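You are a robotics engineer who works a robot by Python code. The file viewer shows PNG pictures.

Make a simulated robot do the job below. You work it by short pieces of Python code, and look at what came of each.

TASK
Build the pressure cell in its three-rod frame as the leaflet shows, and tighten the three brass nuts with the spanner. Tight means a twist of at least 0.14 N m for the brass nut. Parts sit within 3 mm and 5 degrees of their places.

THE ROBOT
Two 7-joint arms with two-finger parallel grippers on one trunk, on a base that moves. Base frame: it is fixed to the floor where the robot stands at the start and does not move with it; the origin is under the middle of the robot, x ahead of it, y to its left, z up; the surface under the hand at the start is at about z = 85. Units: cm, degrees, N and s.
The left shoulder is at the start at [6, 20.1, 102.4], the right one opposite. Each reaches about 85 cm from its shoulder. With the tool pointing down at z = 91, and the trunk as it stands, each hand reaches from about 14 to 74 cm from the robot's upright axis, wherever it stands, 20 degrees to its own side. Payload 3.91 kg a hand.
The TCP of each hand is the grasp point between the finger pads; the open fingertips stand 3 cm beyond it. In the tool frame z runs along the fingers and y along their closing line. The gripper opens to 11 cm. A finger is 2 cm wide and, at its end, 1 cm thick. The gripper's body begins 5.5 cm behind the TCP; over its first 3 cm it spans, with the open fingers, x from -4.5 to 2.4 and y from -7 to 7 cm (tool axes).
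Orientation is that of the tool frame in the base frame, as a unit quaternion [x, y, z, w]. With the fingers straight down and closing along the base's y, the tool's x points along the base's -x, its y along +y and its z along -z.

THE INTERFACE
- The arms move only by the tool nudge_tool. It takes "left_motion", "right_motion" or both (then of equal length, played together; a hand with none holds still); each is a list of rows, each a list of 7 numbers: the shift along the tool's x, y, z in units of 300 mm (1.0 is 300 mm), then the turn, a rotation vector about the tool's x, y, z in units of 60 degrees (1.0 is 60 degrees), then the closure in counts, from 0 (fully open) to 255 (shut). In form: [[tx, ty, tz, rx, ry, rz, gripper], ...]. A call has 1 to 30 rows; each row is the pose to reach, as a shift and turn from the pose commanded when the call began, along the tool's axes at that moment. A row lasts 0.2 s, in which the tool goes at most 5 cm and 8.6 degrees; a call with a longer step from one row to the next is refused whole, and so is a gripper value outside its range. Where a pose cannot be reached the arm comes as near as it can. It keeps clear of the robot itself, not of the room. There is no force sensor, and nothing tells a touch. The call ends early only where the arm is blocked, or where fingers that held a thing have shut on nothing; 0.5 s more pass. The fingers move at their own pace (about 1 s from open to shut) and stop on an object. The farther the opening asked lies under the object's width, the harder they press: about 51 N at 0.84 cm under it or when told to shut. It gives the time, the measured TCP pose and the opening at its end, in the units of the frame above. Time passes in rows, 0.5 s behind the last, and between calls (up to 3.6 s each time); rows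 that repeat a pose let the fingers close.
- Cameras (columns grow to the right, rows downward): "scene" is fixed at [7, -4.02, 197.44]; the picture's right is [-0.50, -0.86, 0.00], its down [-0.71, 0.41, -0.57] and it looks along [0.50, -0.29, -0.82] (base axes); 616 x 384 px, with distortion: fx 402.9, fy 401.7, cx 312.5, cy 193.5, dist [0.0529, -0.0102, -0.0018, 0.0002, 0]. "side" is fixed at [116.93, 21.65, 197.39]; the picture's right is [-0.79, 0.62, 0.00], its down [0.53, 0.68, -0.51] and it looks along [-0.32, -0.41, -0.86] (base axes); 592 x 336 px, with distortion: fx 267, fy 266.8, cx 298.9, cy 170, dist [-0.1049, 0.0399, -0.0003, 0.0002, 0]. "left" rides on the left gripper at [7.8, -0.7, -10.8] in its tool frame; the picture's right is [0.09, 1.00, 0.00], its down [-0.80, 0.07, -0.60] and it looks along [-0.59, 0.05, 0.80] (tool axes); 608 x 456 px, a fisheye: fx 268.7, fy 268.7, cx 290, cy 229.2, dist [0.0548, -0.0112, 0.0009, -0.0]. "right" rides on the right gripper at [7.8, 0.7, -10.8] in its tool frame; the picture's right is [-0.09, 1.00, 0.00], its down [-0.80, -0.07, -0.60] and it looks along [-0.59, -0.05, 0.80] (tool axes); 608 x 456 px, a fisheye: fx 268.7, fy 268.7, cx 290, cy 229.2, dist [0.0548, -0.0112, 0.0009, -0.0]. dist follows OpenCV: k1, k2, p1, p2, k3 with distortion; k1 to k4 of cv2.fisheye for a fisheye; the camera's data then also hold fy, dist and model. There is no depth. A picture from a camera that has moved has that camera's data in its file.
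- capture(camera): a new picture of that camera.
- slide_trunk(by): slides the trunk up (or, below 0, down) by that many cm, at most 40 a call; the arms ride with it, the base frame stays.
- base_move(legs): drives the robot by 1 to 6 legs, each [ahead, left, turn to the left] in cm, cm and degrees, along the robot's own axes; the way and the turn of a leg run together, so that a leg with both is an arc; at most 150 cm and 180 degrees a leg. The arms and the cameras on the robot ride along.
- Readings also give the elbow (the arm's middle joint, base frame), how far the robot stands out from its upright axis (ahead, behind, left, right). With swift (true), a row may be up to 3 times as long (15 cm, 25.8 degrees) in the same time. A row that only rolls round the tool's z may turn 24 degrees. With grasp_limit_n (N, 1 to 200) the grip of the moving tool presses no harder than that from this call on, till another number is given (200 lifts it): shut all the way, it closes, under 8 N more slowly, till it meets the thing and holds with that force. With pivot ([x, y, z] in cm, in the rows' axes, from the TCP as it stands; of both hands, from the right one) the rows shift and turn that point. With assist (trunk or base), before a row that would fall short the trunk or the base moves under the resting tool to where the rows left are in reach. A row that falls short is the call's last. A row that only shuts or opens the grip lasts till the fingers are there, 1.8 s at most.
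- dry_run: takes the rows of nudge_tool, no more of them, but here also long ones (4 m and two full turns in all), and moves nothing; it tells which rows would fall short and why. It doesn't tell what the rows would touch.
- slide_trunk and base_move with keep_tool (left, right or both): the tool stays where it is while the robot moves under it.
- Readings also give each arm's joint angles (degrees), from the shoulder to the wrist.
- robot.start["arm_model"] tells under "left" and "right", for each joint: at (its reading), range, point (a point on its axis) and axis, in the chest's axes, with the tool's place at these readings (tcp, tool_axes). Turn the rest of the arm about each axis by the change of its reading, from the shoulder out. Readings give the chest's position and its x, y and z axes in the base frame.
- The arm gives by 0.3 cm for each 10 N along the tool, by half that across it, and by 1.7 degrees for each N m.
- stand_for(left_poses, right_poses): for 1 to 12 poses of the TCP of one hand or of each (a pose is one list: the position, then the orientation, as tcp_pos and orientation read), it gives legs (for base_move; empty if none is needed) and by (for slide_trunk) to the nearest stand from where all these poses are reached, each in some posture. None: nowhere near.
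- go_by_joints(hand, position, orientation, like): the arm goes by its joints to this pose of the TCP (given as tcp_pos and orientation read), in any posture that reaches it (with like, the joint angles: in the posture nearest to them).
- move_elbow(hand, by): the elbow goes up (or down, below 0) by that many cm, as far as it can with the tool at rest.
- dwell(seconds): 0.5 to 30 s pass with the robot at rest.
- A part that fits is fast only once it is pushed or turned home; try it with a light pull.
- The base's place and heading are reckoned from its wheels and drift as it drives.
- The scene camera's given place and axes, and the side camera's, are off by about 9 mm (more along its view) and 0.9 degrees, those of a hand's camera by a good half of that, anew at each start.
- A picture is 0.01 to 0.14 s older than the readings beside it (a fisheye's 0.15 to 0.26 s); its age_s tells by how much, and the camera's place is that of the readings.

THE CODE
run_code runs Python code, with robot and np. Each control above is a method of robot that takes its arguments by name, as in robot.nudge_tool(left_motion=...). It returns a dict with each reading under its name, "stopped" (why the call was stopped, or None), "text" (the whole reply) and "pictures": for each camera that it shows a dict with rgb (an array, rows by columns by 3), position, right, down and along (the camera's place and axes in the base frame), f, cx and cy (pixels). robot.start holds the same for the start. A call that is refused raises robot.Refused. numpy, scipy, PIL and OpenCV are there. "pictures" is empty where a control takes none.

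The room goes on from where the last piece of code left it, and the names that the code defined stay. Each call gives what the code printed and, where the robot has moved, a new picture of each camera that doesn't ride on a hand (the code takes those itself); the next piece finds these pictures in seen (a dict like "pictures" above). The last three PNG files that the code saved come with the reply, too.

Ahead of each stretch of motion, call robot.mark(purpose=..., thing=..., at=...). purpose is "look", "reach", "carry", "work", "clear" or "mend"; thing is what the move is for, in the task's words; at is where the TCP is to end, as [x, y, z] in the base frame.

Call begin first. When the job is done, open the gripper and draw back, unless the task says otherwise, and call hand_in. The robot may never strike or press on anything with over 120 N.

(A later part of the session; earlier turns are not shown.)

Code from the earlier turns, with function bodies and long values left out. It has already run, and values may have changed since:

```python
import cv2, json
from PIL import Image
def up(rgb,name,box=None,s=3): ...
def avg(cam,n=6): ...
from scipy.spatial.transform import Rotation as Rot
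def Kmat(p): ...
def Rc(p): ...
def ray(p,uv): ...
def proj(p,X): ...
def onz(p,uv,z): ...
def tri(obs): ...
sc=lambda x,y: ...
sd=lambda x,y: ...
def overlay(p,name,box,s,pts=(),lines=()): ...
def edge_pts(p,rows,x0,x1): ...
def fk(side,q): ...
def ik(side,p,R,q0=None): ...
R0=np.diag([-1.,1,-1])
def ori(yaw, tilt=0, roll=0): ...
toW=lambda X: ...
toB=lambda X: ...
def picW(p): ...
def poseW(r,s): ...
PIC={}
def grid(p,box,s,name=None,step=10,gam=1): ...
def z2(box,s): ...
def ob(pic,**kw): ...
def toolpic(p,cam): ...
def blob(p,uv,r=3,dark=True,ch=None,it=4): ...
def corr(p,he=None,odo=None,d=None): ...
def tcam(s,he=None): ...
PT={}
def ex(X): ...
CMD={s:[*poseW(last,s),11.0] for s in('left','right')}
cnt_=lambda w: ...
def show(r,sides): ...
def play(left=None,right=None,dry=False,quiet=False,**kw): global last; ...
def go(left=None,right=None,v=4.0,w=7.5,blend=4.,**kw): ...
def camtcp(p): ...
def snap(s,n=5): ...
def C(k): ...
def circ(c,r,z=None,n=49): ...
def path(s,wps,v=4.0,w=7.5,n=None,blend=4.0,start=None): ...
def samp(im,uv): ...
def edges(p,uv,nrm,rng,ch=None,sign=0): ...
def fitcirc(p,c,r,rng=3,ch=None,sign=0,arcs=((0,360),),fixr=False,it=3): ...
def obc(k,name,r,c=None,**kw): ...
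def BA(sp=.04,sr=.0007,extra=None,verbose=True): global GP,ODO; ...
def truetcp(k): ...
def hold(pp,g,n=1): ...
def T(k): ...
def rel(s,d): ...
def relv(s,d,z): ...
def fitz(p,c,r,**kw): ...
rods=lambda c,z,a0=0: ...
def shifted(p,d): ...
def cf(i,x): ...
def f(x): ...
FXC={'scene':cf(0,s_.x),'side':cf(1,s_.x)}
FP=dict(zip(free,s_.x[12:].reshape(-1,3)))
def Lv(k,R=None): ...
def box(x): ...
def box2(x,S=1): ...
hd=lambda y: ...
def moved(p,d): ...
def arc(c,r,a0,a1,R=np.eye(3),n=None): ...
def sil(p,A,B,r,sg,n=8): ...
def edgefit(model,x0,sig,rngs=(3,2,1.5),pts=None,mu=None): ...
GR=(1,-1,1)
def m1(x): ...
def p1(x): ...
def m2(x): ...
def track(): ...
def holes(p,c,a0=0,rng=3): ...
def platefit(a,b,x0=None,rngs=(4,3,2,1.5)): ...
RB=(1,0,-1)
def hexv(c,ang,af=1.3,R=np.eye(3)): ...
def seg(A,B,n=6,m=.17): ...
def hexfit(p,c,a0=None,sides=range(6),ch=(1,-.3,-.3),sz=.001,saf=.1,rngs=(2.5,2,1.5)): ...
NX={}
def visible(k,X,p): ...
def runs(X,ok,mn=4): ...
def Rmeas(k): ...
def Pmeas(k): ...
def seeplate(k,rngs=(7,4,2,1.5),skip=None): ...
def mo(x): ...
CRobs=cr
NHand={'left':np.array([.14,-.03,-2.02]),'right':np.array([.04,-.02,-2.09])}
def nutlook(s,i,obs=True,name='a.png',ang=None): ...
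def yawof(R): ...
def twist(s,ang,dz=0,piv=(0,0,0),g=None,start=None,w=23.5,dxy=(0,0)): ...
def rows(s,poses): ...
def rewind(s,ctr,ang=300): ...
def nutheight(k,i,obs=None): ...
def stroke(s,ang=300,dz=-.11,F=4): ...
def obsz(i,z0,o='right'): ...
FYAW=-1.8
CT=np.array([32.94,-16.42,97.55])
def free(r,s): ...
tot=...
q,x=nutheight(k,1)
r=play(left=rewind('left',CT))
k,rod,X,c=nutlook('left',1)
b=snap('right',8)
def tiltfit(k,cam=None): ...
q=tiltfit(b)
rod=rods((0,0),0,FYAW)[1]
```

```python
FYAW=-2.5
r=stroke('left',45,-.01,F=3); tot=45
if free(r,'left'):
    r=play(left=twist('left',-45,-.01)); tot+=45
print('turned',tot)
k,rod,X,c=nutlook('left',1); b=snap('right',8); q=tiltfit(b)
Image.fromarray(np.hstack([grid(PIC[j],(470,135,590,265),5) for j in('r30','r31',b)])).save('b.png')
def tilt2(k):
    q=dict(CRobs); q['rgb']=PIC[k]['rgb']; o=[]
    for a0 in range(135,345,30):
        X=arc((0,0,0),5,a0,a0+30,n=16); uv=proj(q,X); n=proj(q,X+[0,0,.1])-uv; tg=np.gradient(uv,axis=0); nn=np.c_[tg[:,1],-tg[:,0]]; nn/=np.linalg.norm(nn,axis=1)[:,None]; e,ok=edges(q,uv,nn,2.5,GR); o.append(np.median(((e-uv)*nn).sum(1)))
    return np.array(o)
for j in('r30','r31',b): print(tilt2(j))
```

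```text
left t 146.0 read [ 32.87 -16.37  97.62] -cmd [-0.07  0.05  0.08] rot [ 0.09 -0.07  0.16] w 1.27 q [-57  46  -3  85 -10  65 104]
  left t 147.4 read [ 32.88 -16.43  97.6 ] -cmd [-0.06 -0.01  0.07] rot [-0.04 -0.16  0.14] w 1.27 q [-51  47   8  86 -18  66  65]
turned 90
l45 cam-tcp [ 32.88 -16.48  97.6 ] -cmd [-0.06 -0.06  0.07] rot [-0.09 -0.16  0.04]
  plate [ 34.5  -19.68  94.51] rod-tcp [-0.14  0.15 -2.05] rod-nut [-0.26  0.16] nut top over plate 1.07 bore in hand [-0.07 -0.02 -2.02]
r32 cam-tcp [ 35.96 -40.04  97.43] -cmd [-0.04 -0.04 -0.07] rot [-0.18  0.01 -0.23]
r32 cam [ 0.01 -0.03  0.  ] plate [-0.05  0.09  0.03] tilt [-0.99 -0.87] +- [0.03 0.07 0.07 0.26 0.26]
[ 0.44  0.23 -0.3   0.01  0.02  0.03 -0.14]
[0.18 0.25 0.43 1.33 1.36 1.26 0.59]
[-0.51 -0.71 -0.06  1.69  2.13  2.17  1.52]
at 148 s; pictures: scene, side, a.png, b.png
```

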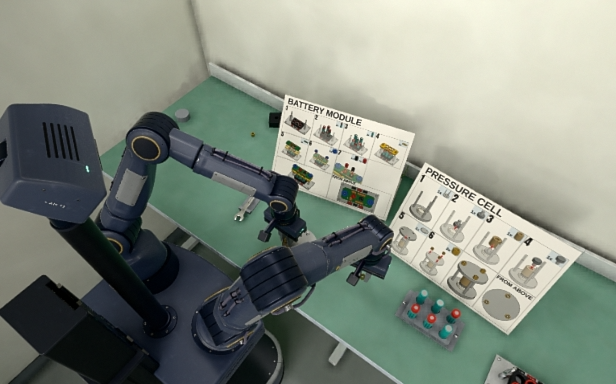

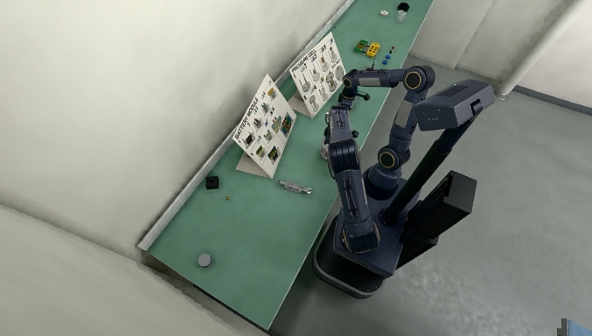

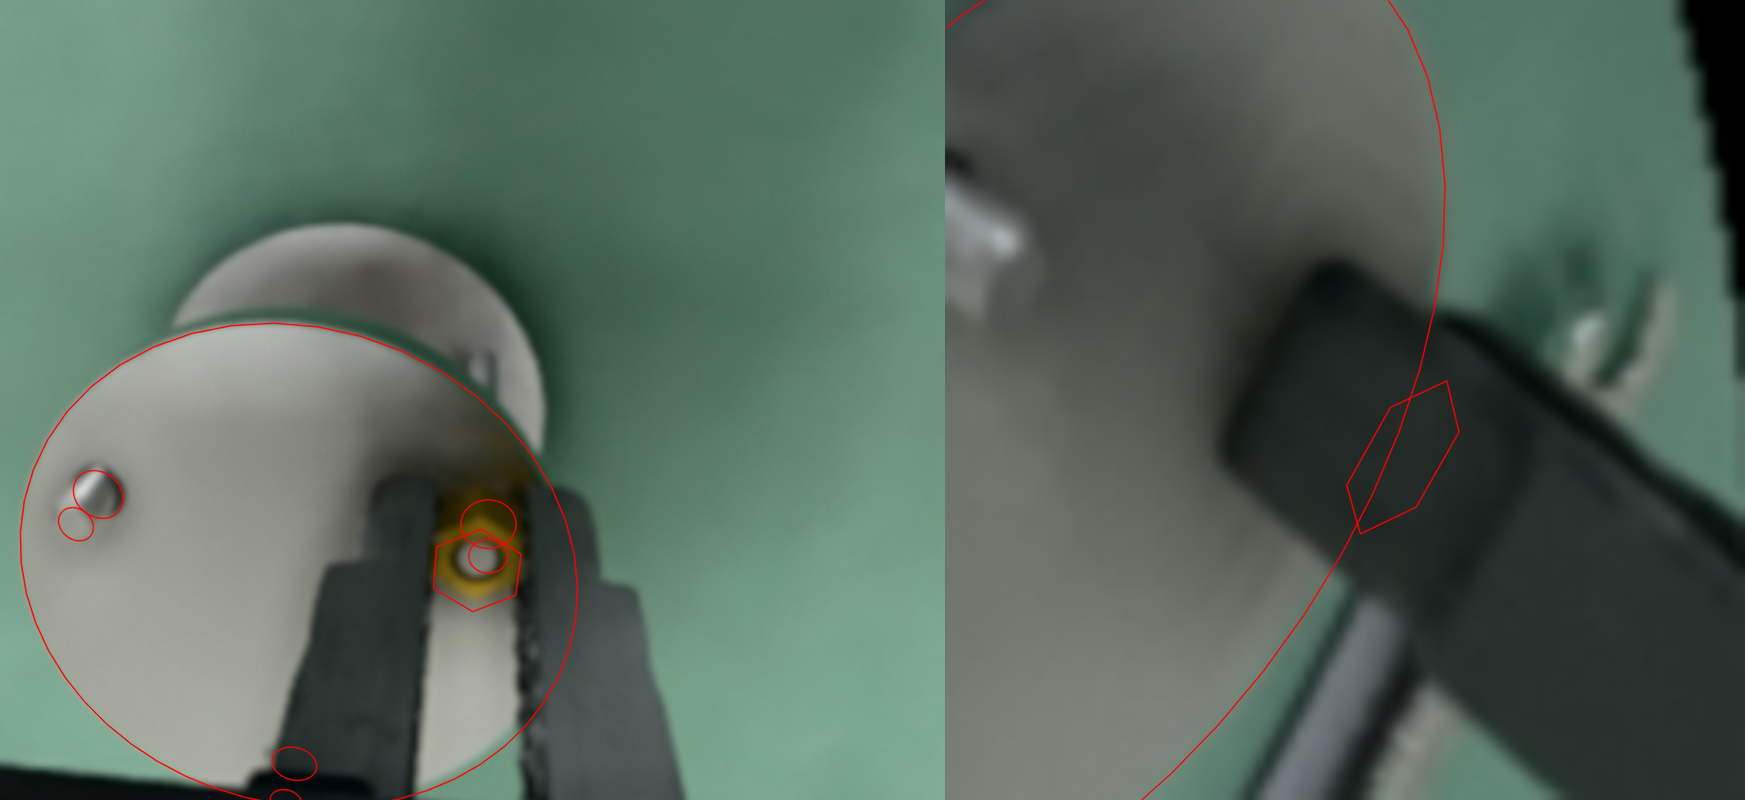

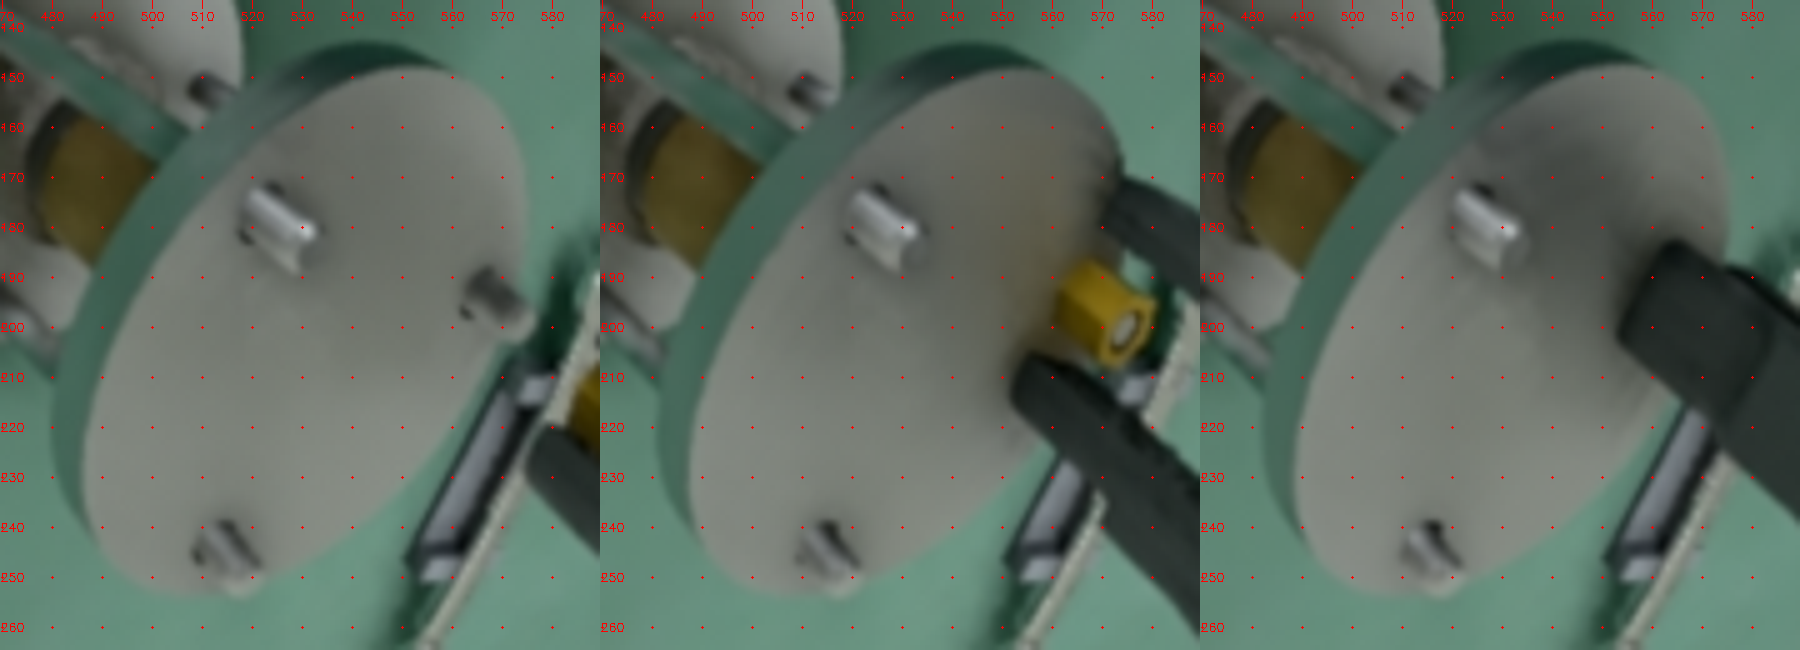

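```python
BL=PT['plbl'];TL=FP['pl_tl'];BR=FP['pl_br'].copy();BR[2]=BL[2]
eu=(BR-BL)/np.linalg.norm(BR-BL); ev=(TL-BL); ev-=eu*(ev@eu); H_=np.linalg.norm(ev); ev/=H_; print(np.linalg.norm(BR-BL),H_)
def rect(p,u0,u1,v0,v1,s):
    uu,vv=np.meshgrid(np.arange(u0,u1,1/s),np.arange(v1,v0,-1/s)); X=BL+uu[...,None]*eu+vv[...,None]*ev
    return samp(p['rgb'],proj(p,X.reshape(-1,3)).reshape(uu.shape+(2,)))
Image.fromarray(np.hstack([rect(q,20,32,0,14,50) for q in(C('r0'),C('r1'),FXC['scene'])])).save('a.png')
Image.fromarray(np.vstack([rect(q,0,32,0,14,50) for q in(C('r0'),C('r1'))])).save('b.png')
```

```text
41.67788096092596 30.0515091259345
at 148 s; pictures: a.png, b.png
```

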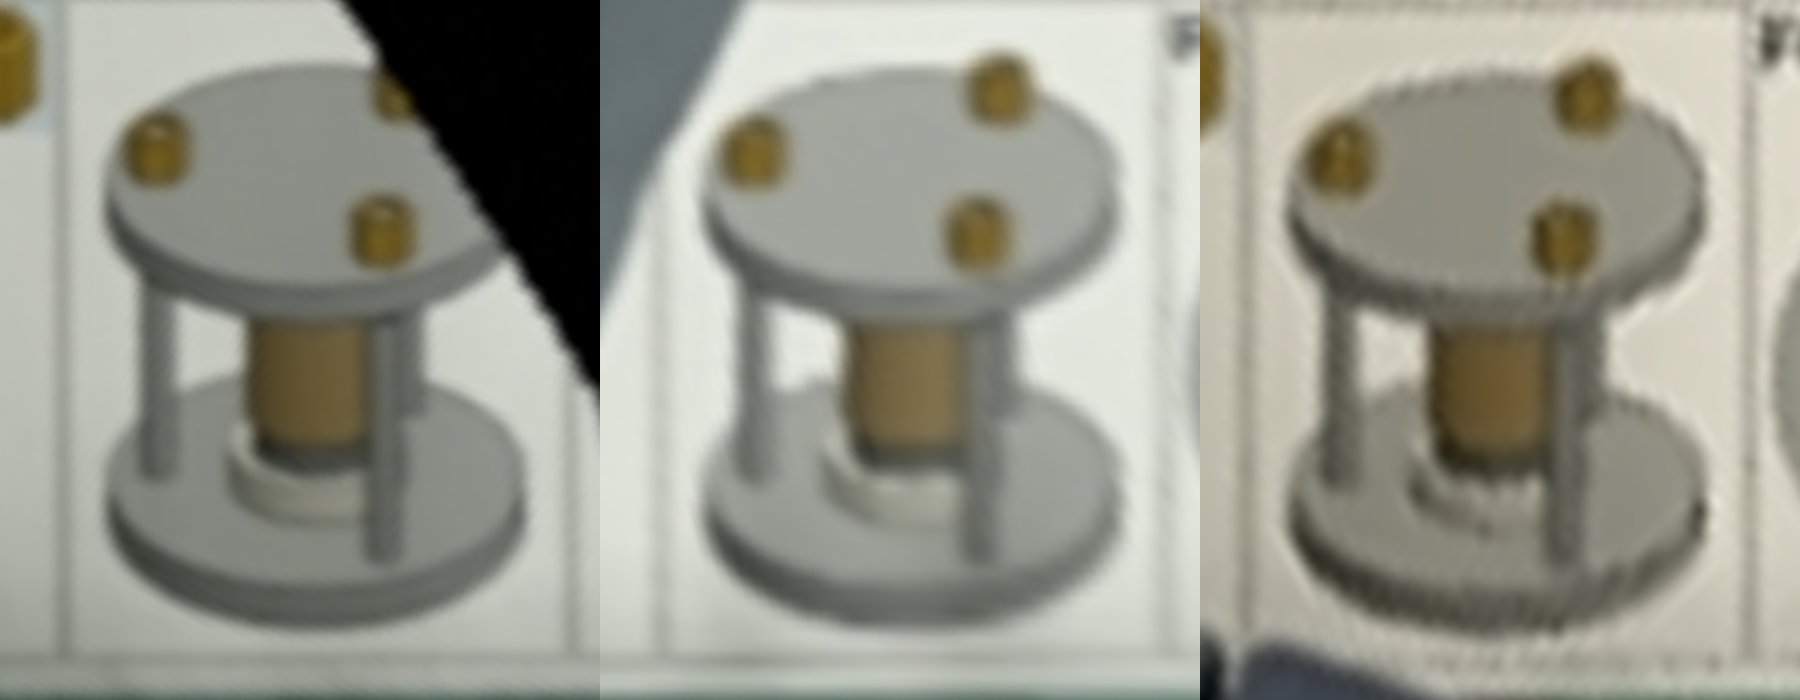

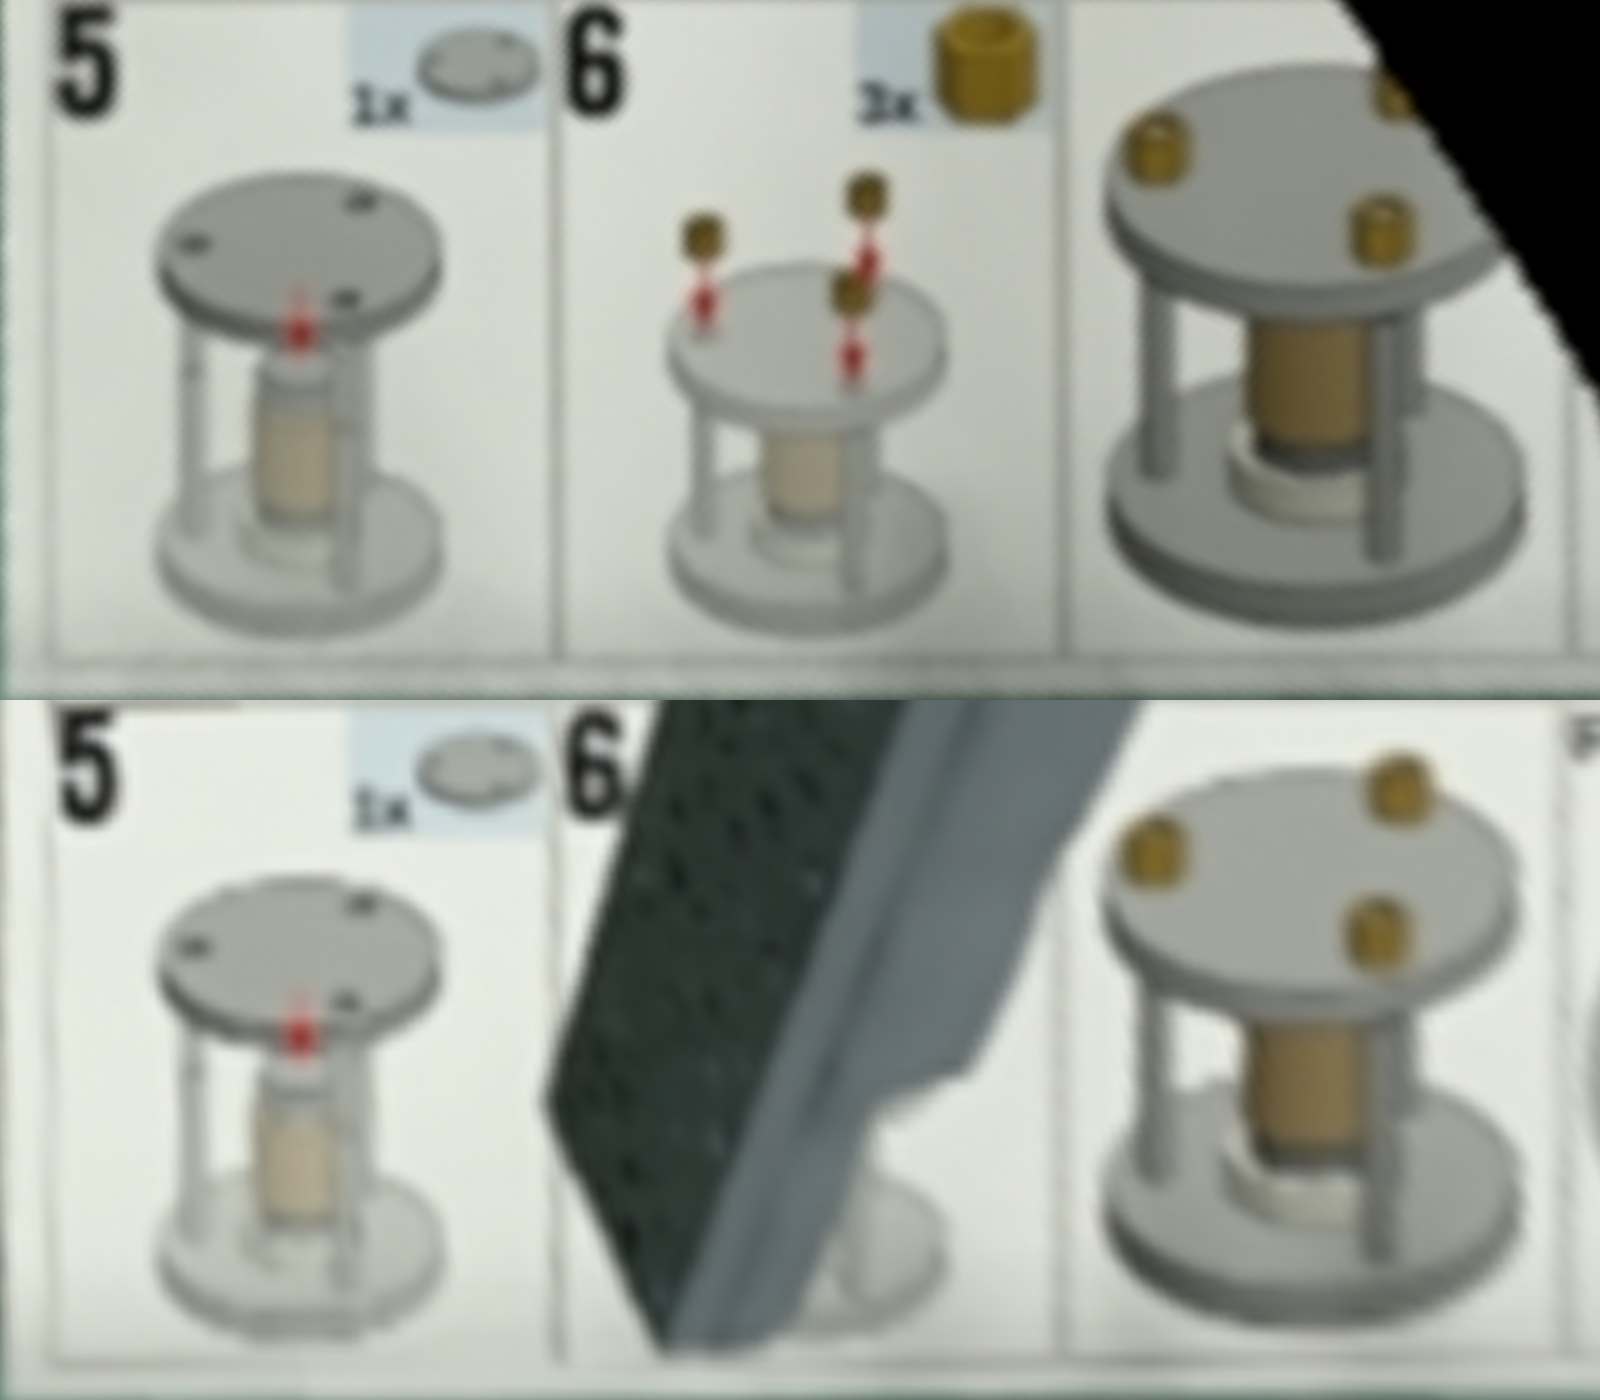

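```python
c0=CMD['left'][0].copy()
robot.mark(purpose='clear',thing='brass nut',at=toB(c0+[0,0,4]))
pl=[(c0,CMD['left'][1],2.6)]
pl+=path('left',[(c0+[0,0,4],None,2.6),((47,15,101),ori(0),2.8),((62,25,97),ori(0),2.8),((65.95,25.3,92.5),ori(0),2.8)],start=pl[-1],blend=2.5,v=4.4)
gR=np.array([32.52,-23.07,95.27+3.3+1.6])
pr=[tuple(CMD['right'])]*3+path('right',[((35,-35,101.5),ori(55),0),(gR+[0,0,1.3],ori(150),0),(gR,ori(165),0)],w=8.4,blend=2)
print(len(pl),len(pr)); play(left=pl,right=pr,dry=True)
robot.mark(purpose='carry',thing='brass nut',at=toB(gR-[0,0,2]))
r=play(left=pl,right=pr,grasp_limit_n=6)
PC=np.array([34.6,-19.85,94.25])
k,rod,X,c=nutlook('right',2,obs=False); a=snap('left')
p=Lv(a,Rmeas(a)); x,sd_=hexfit(p,np.array([65.84,25.33,85.95])-Pmeas(a)); print(x); NX[a]=x
overlay(p,'b.png',(255,140,315,200),12,[],[hexv(x[:3],x[3],x[4]),hexv(x[:3]-[0,0,1.2],x[3],x[4]),circ(x[:3],x[5])]);
grid(PIC[k],(100,60,420,280),5,'c.png',gam=.8);
```

```text
19 25
every row is in reach
  left t 154.0 read [65.72 25.23 92.51] -cmd [-0.23 -0.07  0.01] rot [0.23 0.28 0.04] w 2.87 q [  0  60  -3  40 -18  80   1]
  right t 154.0 read [ 32.48 -22.93  99.97] -cmd [-0.04  0.14 -0.2 ] rot [ 0.15 -0.05  0.04] w 1.25 q [   5    0   13  121  -22   64 -146]
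r33 cam-tcp [ 32.57 -23.   100.07] -cmd [ 0.05  0.07 -0.1 ] rot [ 0.07 -0.15 -0.05]
  plate [ 34.33 -19.64  94.2 ] rod-tcp [-0.23  0.11 -4.78] rod-nut [-0.2   0.08] nut top over plate 3.73 bore in hand [ 0.24  0.12 -2.09]
l46 cam-tcp [65.77 25.21 92.51] -cmd [-0.18 -0.09  0.01] rot [0.2  0.26 0.15]
[ 0.04 -0.07 -6.56 -8.05  1.28  0.39]
at 154 s; pictures: scene, side, a.png, b.png, c.png
```

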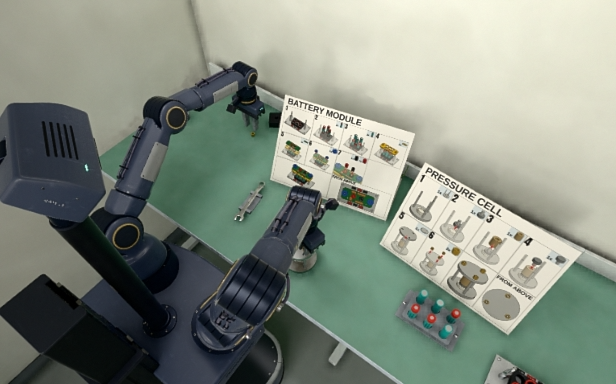

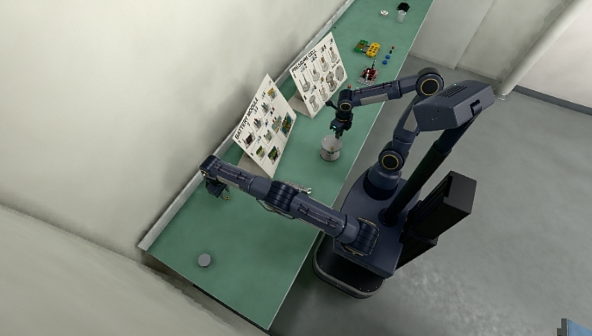

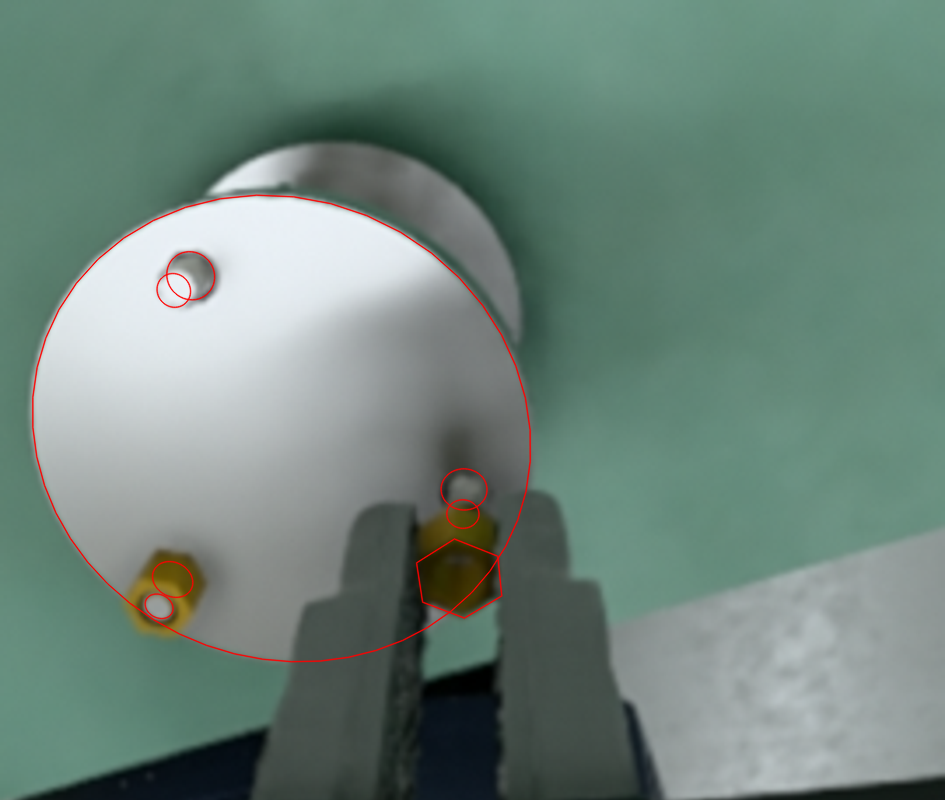

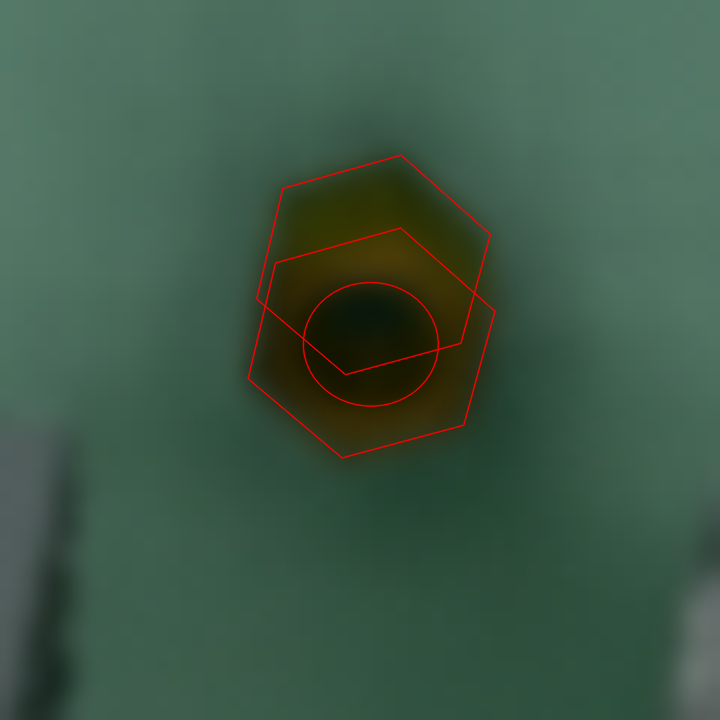

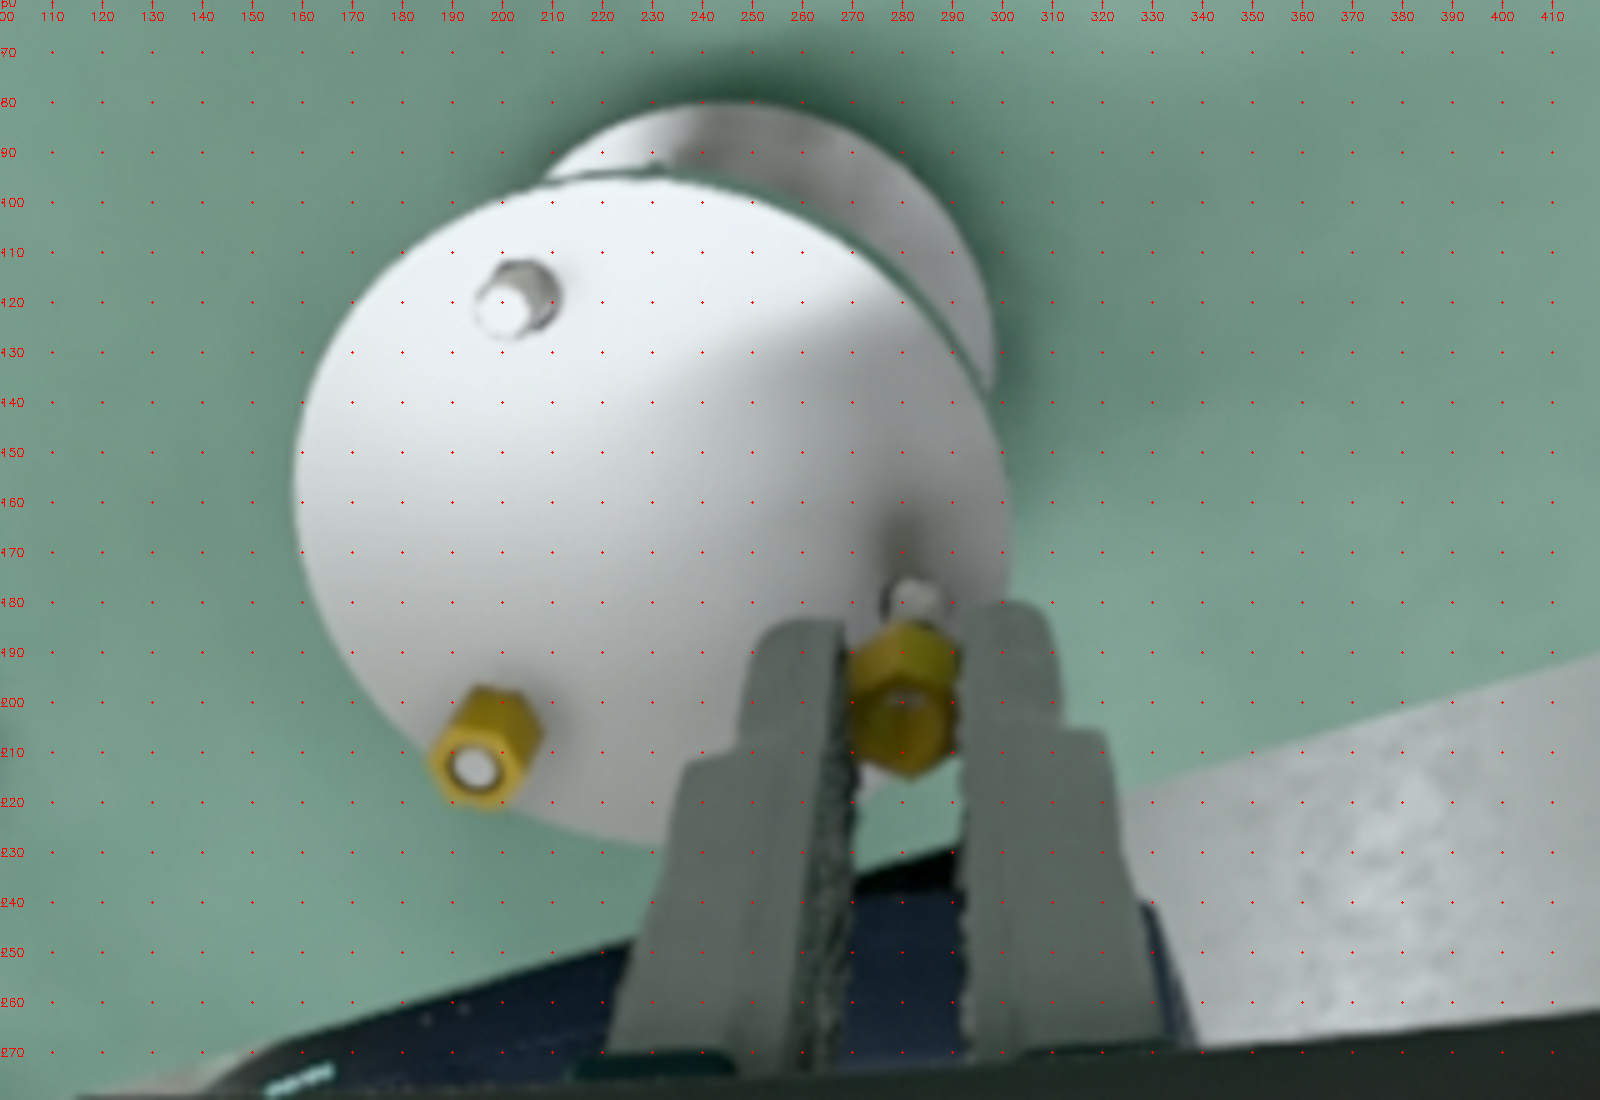

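```python
TILT=np.array([-.9,-.5]); POFF=np.array([-.03,.05,.03])
def seeframe(k,rodpts=None,rngs=(7,4,2,1.5),name=None,hide=None,syaw=.4,sc=.3):
    p=Lv(k,Rmeas(k)); c0=PC-Pmeas(k); A=arc((0,0,0),5.0,0,360,n=91); Z=np.array([0,0,1.])
    okp=visible(k,A+c0,p); okb=visible(k,A+c0-8.38*Z,p)
    hull=cv2.convexHull(proj(p,np.r_[A+c0,A+c0-Z]).astype(np.float32))
    okb&=np.array([cv2.pointPolygonTest(hull,tuple(map(float,u)),True)<-6 for u in proj(p,A+c0-8.38*Z)])
    for X in rods(c0,c0[2],FYAW):
        h=cv2.convexHull(proj(p,np.r_[circ(X,.8),circ(X+1.3*Z,.8)]).astype(np.float32)); okp&=np.array([cv2.pointPolygonTest(h,tuple(map(float,u)),True)<-3 for u in proj(p,A+c0)])
    if hide is not None:
        for Hh in hide:
            h=cv2.convexHull(proj(p,Hh).astype(np.float32))
            okp&=np.array([cv2.pointPolygonTest(h,tuple(map(float,u)),True)<-4 for u in proj(p,A+c0)]); okb&=np.array([cv2.pointPolygonTest(h,tuple(map(float,u)),True)<-4 for u in proj(p,A+c0-8.38*Z)])
    sp,sb=runs(A,okp),runs(A,okb)
    def m(x):
        R=Rot.from_rotvec([x[6],x[7],0],degrees=True).as_matrix()
        return [(p,S*1.002@R.T+x[:3]+x[3:6],GR) for S in sp]+[(p,S*1.003+x[:3]-8.38*Z+[x[9],x[10],0],GR) for S in sb]
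    def pt(x): 
        Rd=rods(x[:3],x[2]+1.04,x[8]); return np.concatenate([(proj(p,Rd[i])-uv)/.2 for i,uv in rodpts.items()])
    x,sd_,err=edgefit(m,np.r_[c0,POFF,TILT,FYAW,0,0],[sc]*3+[.03]*3+[.5,.5,syaw,.02,.02],rngs=rngs,pts=pt if rodpts else None)
    print('  frame',x[:3]+Pmeas(k),'+-',sd_[:3],'off',x[3:6],'tilt',x[6:8],'yaw %.2f'%x[8])
    if name: 
        u=proj(p,np.r_[A+x[:3],A+x[:3]-8.4*Z]); bx=(int(max(u[:,0].min()-15,0)),int(max(u[:,1].min()-8,0)),int(min(u[:,0].max()+15,608)),int(min(max(u[:,1].max()+15,225),290)))
        overlay(p,name,bx,5,[],[X for _,X,_ in m(x)]+[circ(X,.3) for X in rods(x[:3],x[2]+1.04,x[8])])
    return p,x
f5=z2((100,60),5)
p,x=seeframe(k,{0:f5(503,310),1:blob(PIC[k],f5(476,767),4.5,False,ch=(0,0,1))},name='a.png')
print(rods(x[:3],x[2]+1.04,x[8])[2]-Rmeas(k)@R0@NHand['right'])
p,x=seeframe(k); print(rods(x[:3],x[2]+1.04,x[8])[2]-Rmeas(k)@R0@NHand['right'])
t=T(k); xh,sd_,err=edgefit(lambda x:[(t,seg(hexv([x[0],x[1],-2.09],0)[i],hexv([x[0],x[1],-2.09],0)[i+1]),(0,0,1)) for i in(5,0)]+[(t,seg(hexv([x[0],x[1],-3.27],0)[i],hexv([x[0],x[1],-3.27],0)[i+1]),(0,0,1)) for i in(2,3)],[.04,-.02],[.2,.2]); print(xh,err)
```

```text
frame [ 34.38 -19.74  94.35] +- [0.01 0.02 0.06] off [-0.03  0.05  0.01] tilt [-1.1  -0.68] yaw -3.19
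[-0.2   0.01 -2.54]
  frame [ 34.38 -19.74  94.28] +- [0.02 0.02 0.05] off [-0.04  0.06  0.03] tilt [-0.81 -0.65] yaw -2.50
[-0.16 -0.01 -2.62]
[ 0.01 -0.  ] [0.21, -0.19, 0.92, -0.1]
at 154 s; pictures: a.png
```

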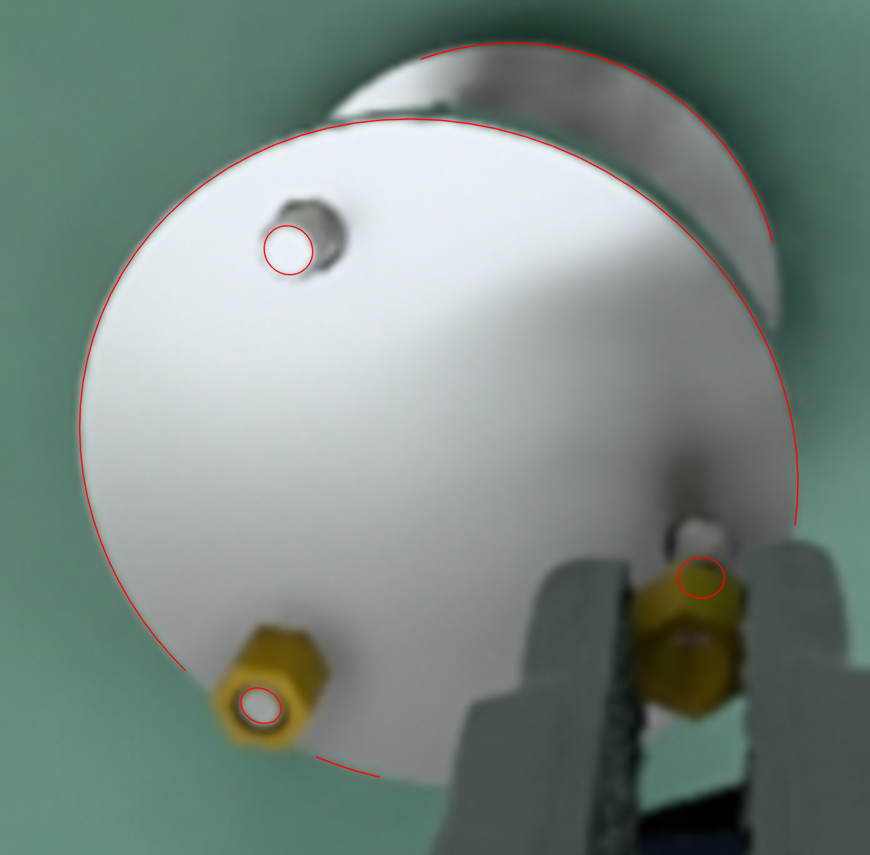

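```python
FYAW=-2.8; NHand['right']=np.array([.02,-.01,-2.09]); PC=np.array([34.5,-19.82,94.28])
gl=CMD['left'][0]+[.0,-.07,0]; gl[2]=87.98
r=go(left=[(gl,ori(-8,.2),2.2)],right=[(CMD['right'][0]+[-.15,0,-1.08],None,0)],v=1.5)
def need(s,i,name='a.png'):
    k=snap(s,3); p,x=seeframe(k,name=name); rod=rods(x[:3],x[2]+1.04,x[8])[i]; d=rod-Rmeas(k)@R0@NHand[s]; print('  rod-nut',d[:2],'nut top over nominal plate %.2f'%(1.04-d[2]),'rod-tcp',rod); return k,d,rod
k,d,rod=need('right',2)
a=snap('left'); p=T(a); x,sd_=hexfit(p,(0,0,85.97-Pmeas(a)[2]),0); print(x)
overlay(p,'b.png',(240,160,325,240),8,[],[hexv(x[:3],x[3],x[4]),hexv(x[:3]-[0,0,1.2],x[3],x[4]),circ(x[:3],x[5])]);
```

```text
left t 155.4 read [65.78 25.05 87.97] -cmd [-0.17 -0.18 -0.01] rot [0.24 0.05 0.06] w 2.29 q [  2  62  -2  44 -19  74  -6]
  right t 155.4 read [ 32.51 -22.88  99.07] -cmd [ 0.14  0.19 -0.02] rot [0.   0.   0.04] w 1.25 q [   6    1   13  122  -23   62 -146]
r34 cam-tcp [ 32.41 -22.85  99.27] -cmd [0.04 0.22 0.18] rot [ 0.15  0.04 -0.07]
  frame [ 34.38 -19.77  94.38] +- [0.02 0.02 0.06] off [-0.04  0.06  0.03] tilt [-0.9  -0.68] yaw -2.80
  rod-nut [-0.13 -0.12] nut top over nominal plate 2.70 rod-tcp [-0.14 -0.1  -3.75]
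l47 cam-tcp [65.78 25.2  88.1 ] -cmd [-0.17 -0.03  0.12] rot [ 0.27 -0.11  0.06]
[-0.09  0.14 -2.07  0.77  1.27  0.4 ]
at 155 s; pictures: scene, side, a.png, b.png
```

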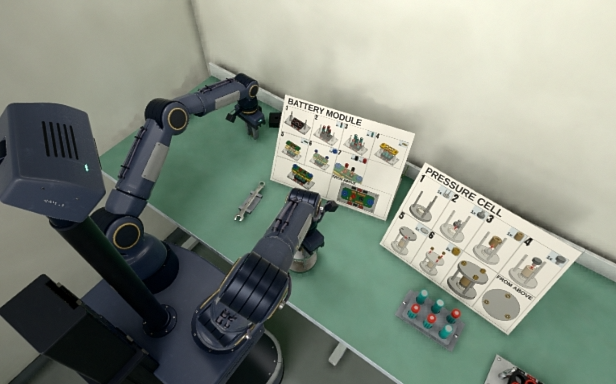

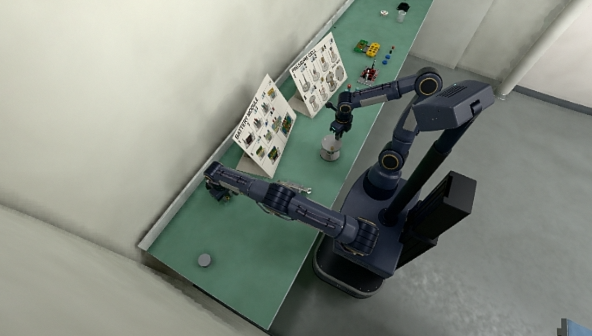

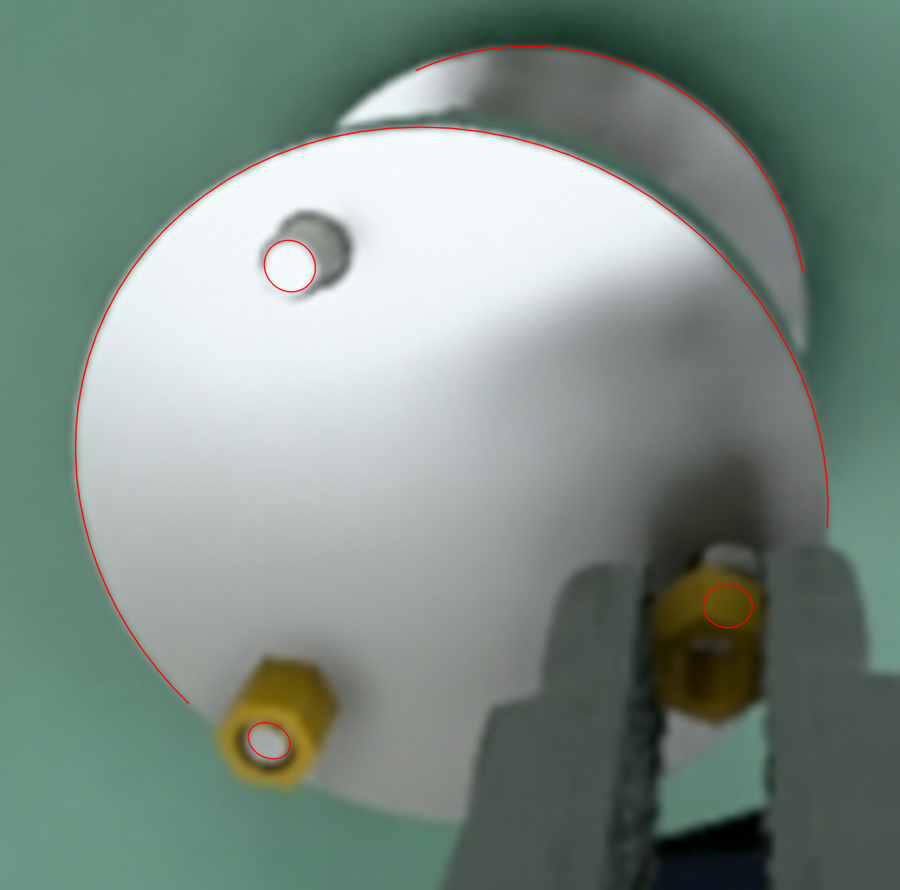

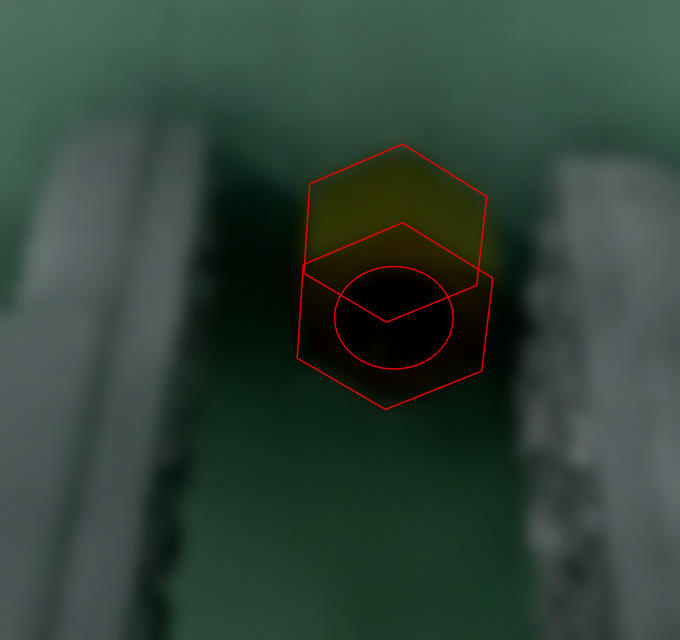

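```python
gl=rel('left',(-.06,.09,0)); gr=CMD['right'][0]+[-.08,-.08,-.25]
r=play(left=[(gl,CMD['left'][1],1.9),(gl,CMD['left'][1],0.)],right=[(gr,CMD['right'][1],0.)],grasp_limit_n=6)
k,d,rod=need('right',2)
a=snap('left'); p=T(a); x,sd_=hexfit(p,(0,0,-2.05),0); print(x); NHand['left']=x[:3].copy()
overlay(p,'b.png',(240,160,325,240),8,[],[hexv(x[:3],x[3],x[4]),hexv(x[:3]-[0,0,1.2],x[3],x[4]),circ(x[:3],x[5])]);
```

```text
left t 157.5 read [65.76 25.29 88.04] -cmd [-0.14 -0.03  0.06] rot [0.08 0.1  0.06] w 1.27 q [  2  62  -2  44 -19  74  -6]
  right t 157.5 read [ 32.45 -23.03  98.64] -cmd [ 0.16  0.12 -0.2 ] rot [ 0.15 -0.05  0.04] w 1.25 q [   6    1   13  122  -23   62 -146]
r35 cam-tcp [ 32.42 -22.98  98.87] -cmd [0.13 0.17 0.03] rot [ 0.01 -0.09  0.01]
  frame [ 34.42 -19.9   94.24] +- [0.02 0.02 0.06] off [-0.04  0.06  0.03] tilt [-0.93 -0.71] yaw -2.80
  rod-nut [-0.06 -0.11] nut top over nominal plate 2.42 rod-tcp [-0.07 -0.09 -3.47]
l48 cam-tcp [65.77 25.29 88.08] -cmd [-0.13 -0.03  0.1 ] rot [0.04 0.1  0.05]
[ 0.1  -0.18 -2.05  0.71  1.06  0.55]
at 158 s; pictures: scene, side, a.png, b.png
```

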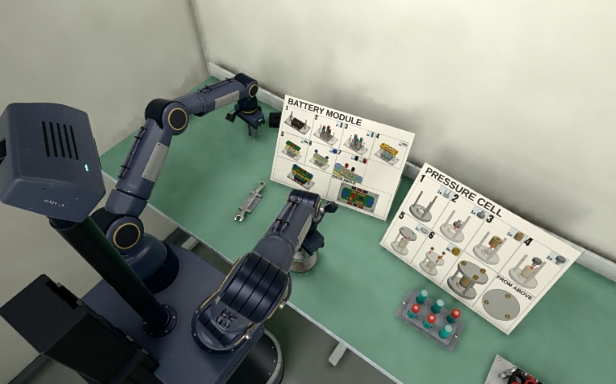

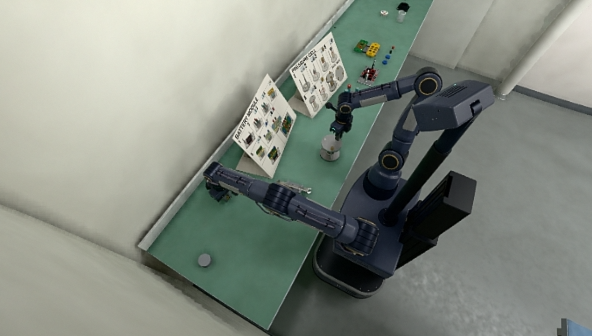

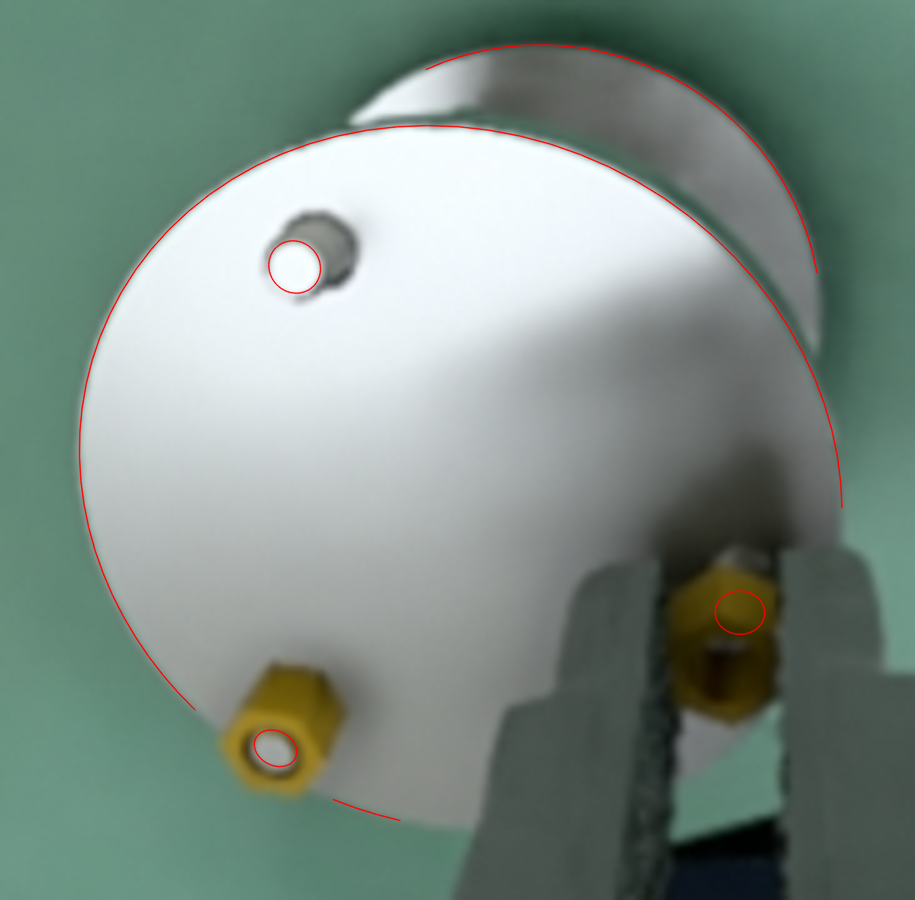

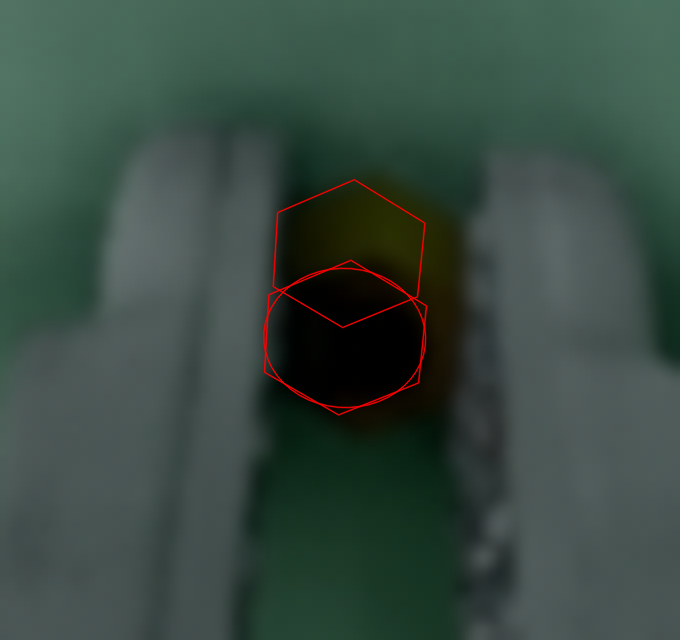

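```python
g=CMD['right'][0]+[-.05,-.1,0]; Rn=CMD['right'][1]
r=play(right=[(g-[0,0,d_],Rn,0.) for d_ in(.03,.15,.35,.55,.72,.8)])
k,d,rod=need('right',2)
def inhand(k,s):
    t=T(k); z=NHand[s][2]; V_=lambda x,z:hexv([x[0],x[1],z],0)
    xh,sd_,err=edgefit(lambda x:[(t,seg(V_(x,z)[i],V_(x,z)[i+1]),RB) for i in(5,0)]+[(t,seg(V_(x,z-1.15)[i],V_(x,z-1.15)[i+1]),RB) for i in(2,3)],[.05,-.01],[.2,.02]); print('  in hand',xh,err); return xh
inhand(k,'right')
```

```text
right t 158.8 read [ 32.21 -23.18  98.03] -cmd [-0.03  0.07 -0.01] rot [ 0.05 -0.1   0.04] w 1.25 q [   6    1   13  123  -23   60 -146]
r36 cam-tcp [ 32.33 -23.02  98.04] -cmd [ 0.09  0.23 -0.  ] rot [ 0.06 -0.11  0.01]
  frame [ 34.34 -19.87  94.19] +- [0.02 0.03 0.05] off [-0.04  0.07  0.03] tilt [-0.83 -0.62] yaw -2.80
  rod-nut [0.02 0.02] nut top over nominal plate 1.76 rod-tcp [ 0.01  0.04 -2.81]
  in hand [-0.01 -0.02] [0.18, -0.13, 0.12, -0.09]
at 160 s; pictures: scene, side, a.png
```

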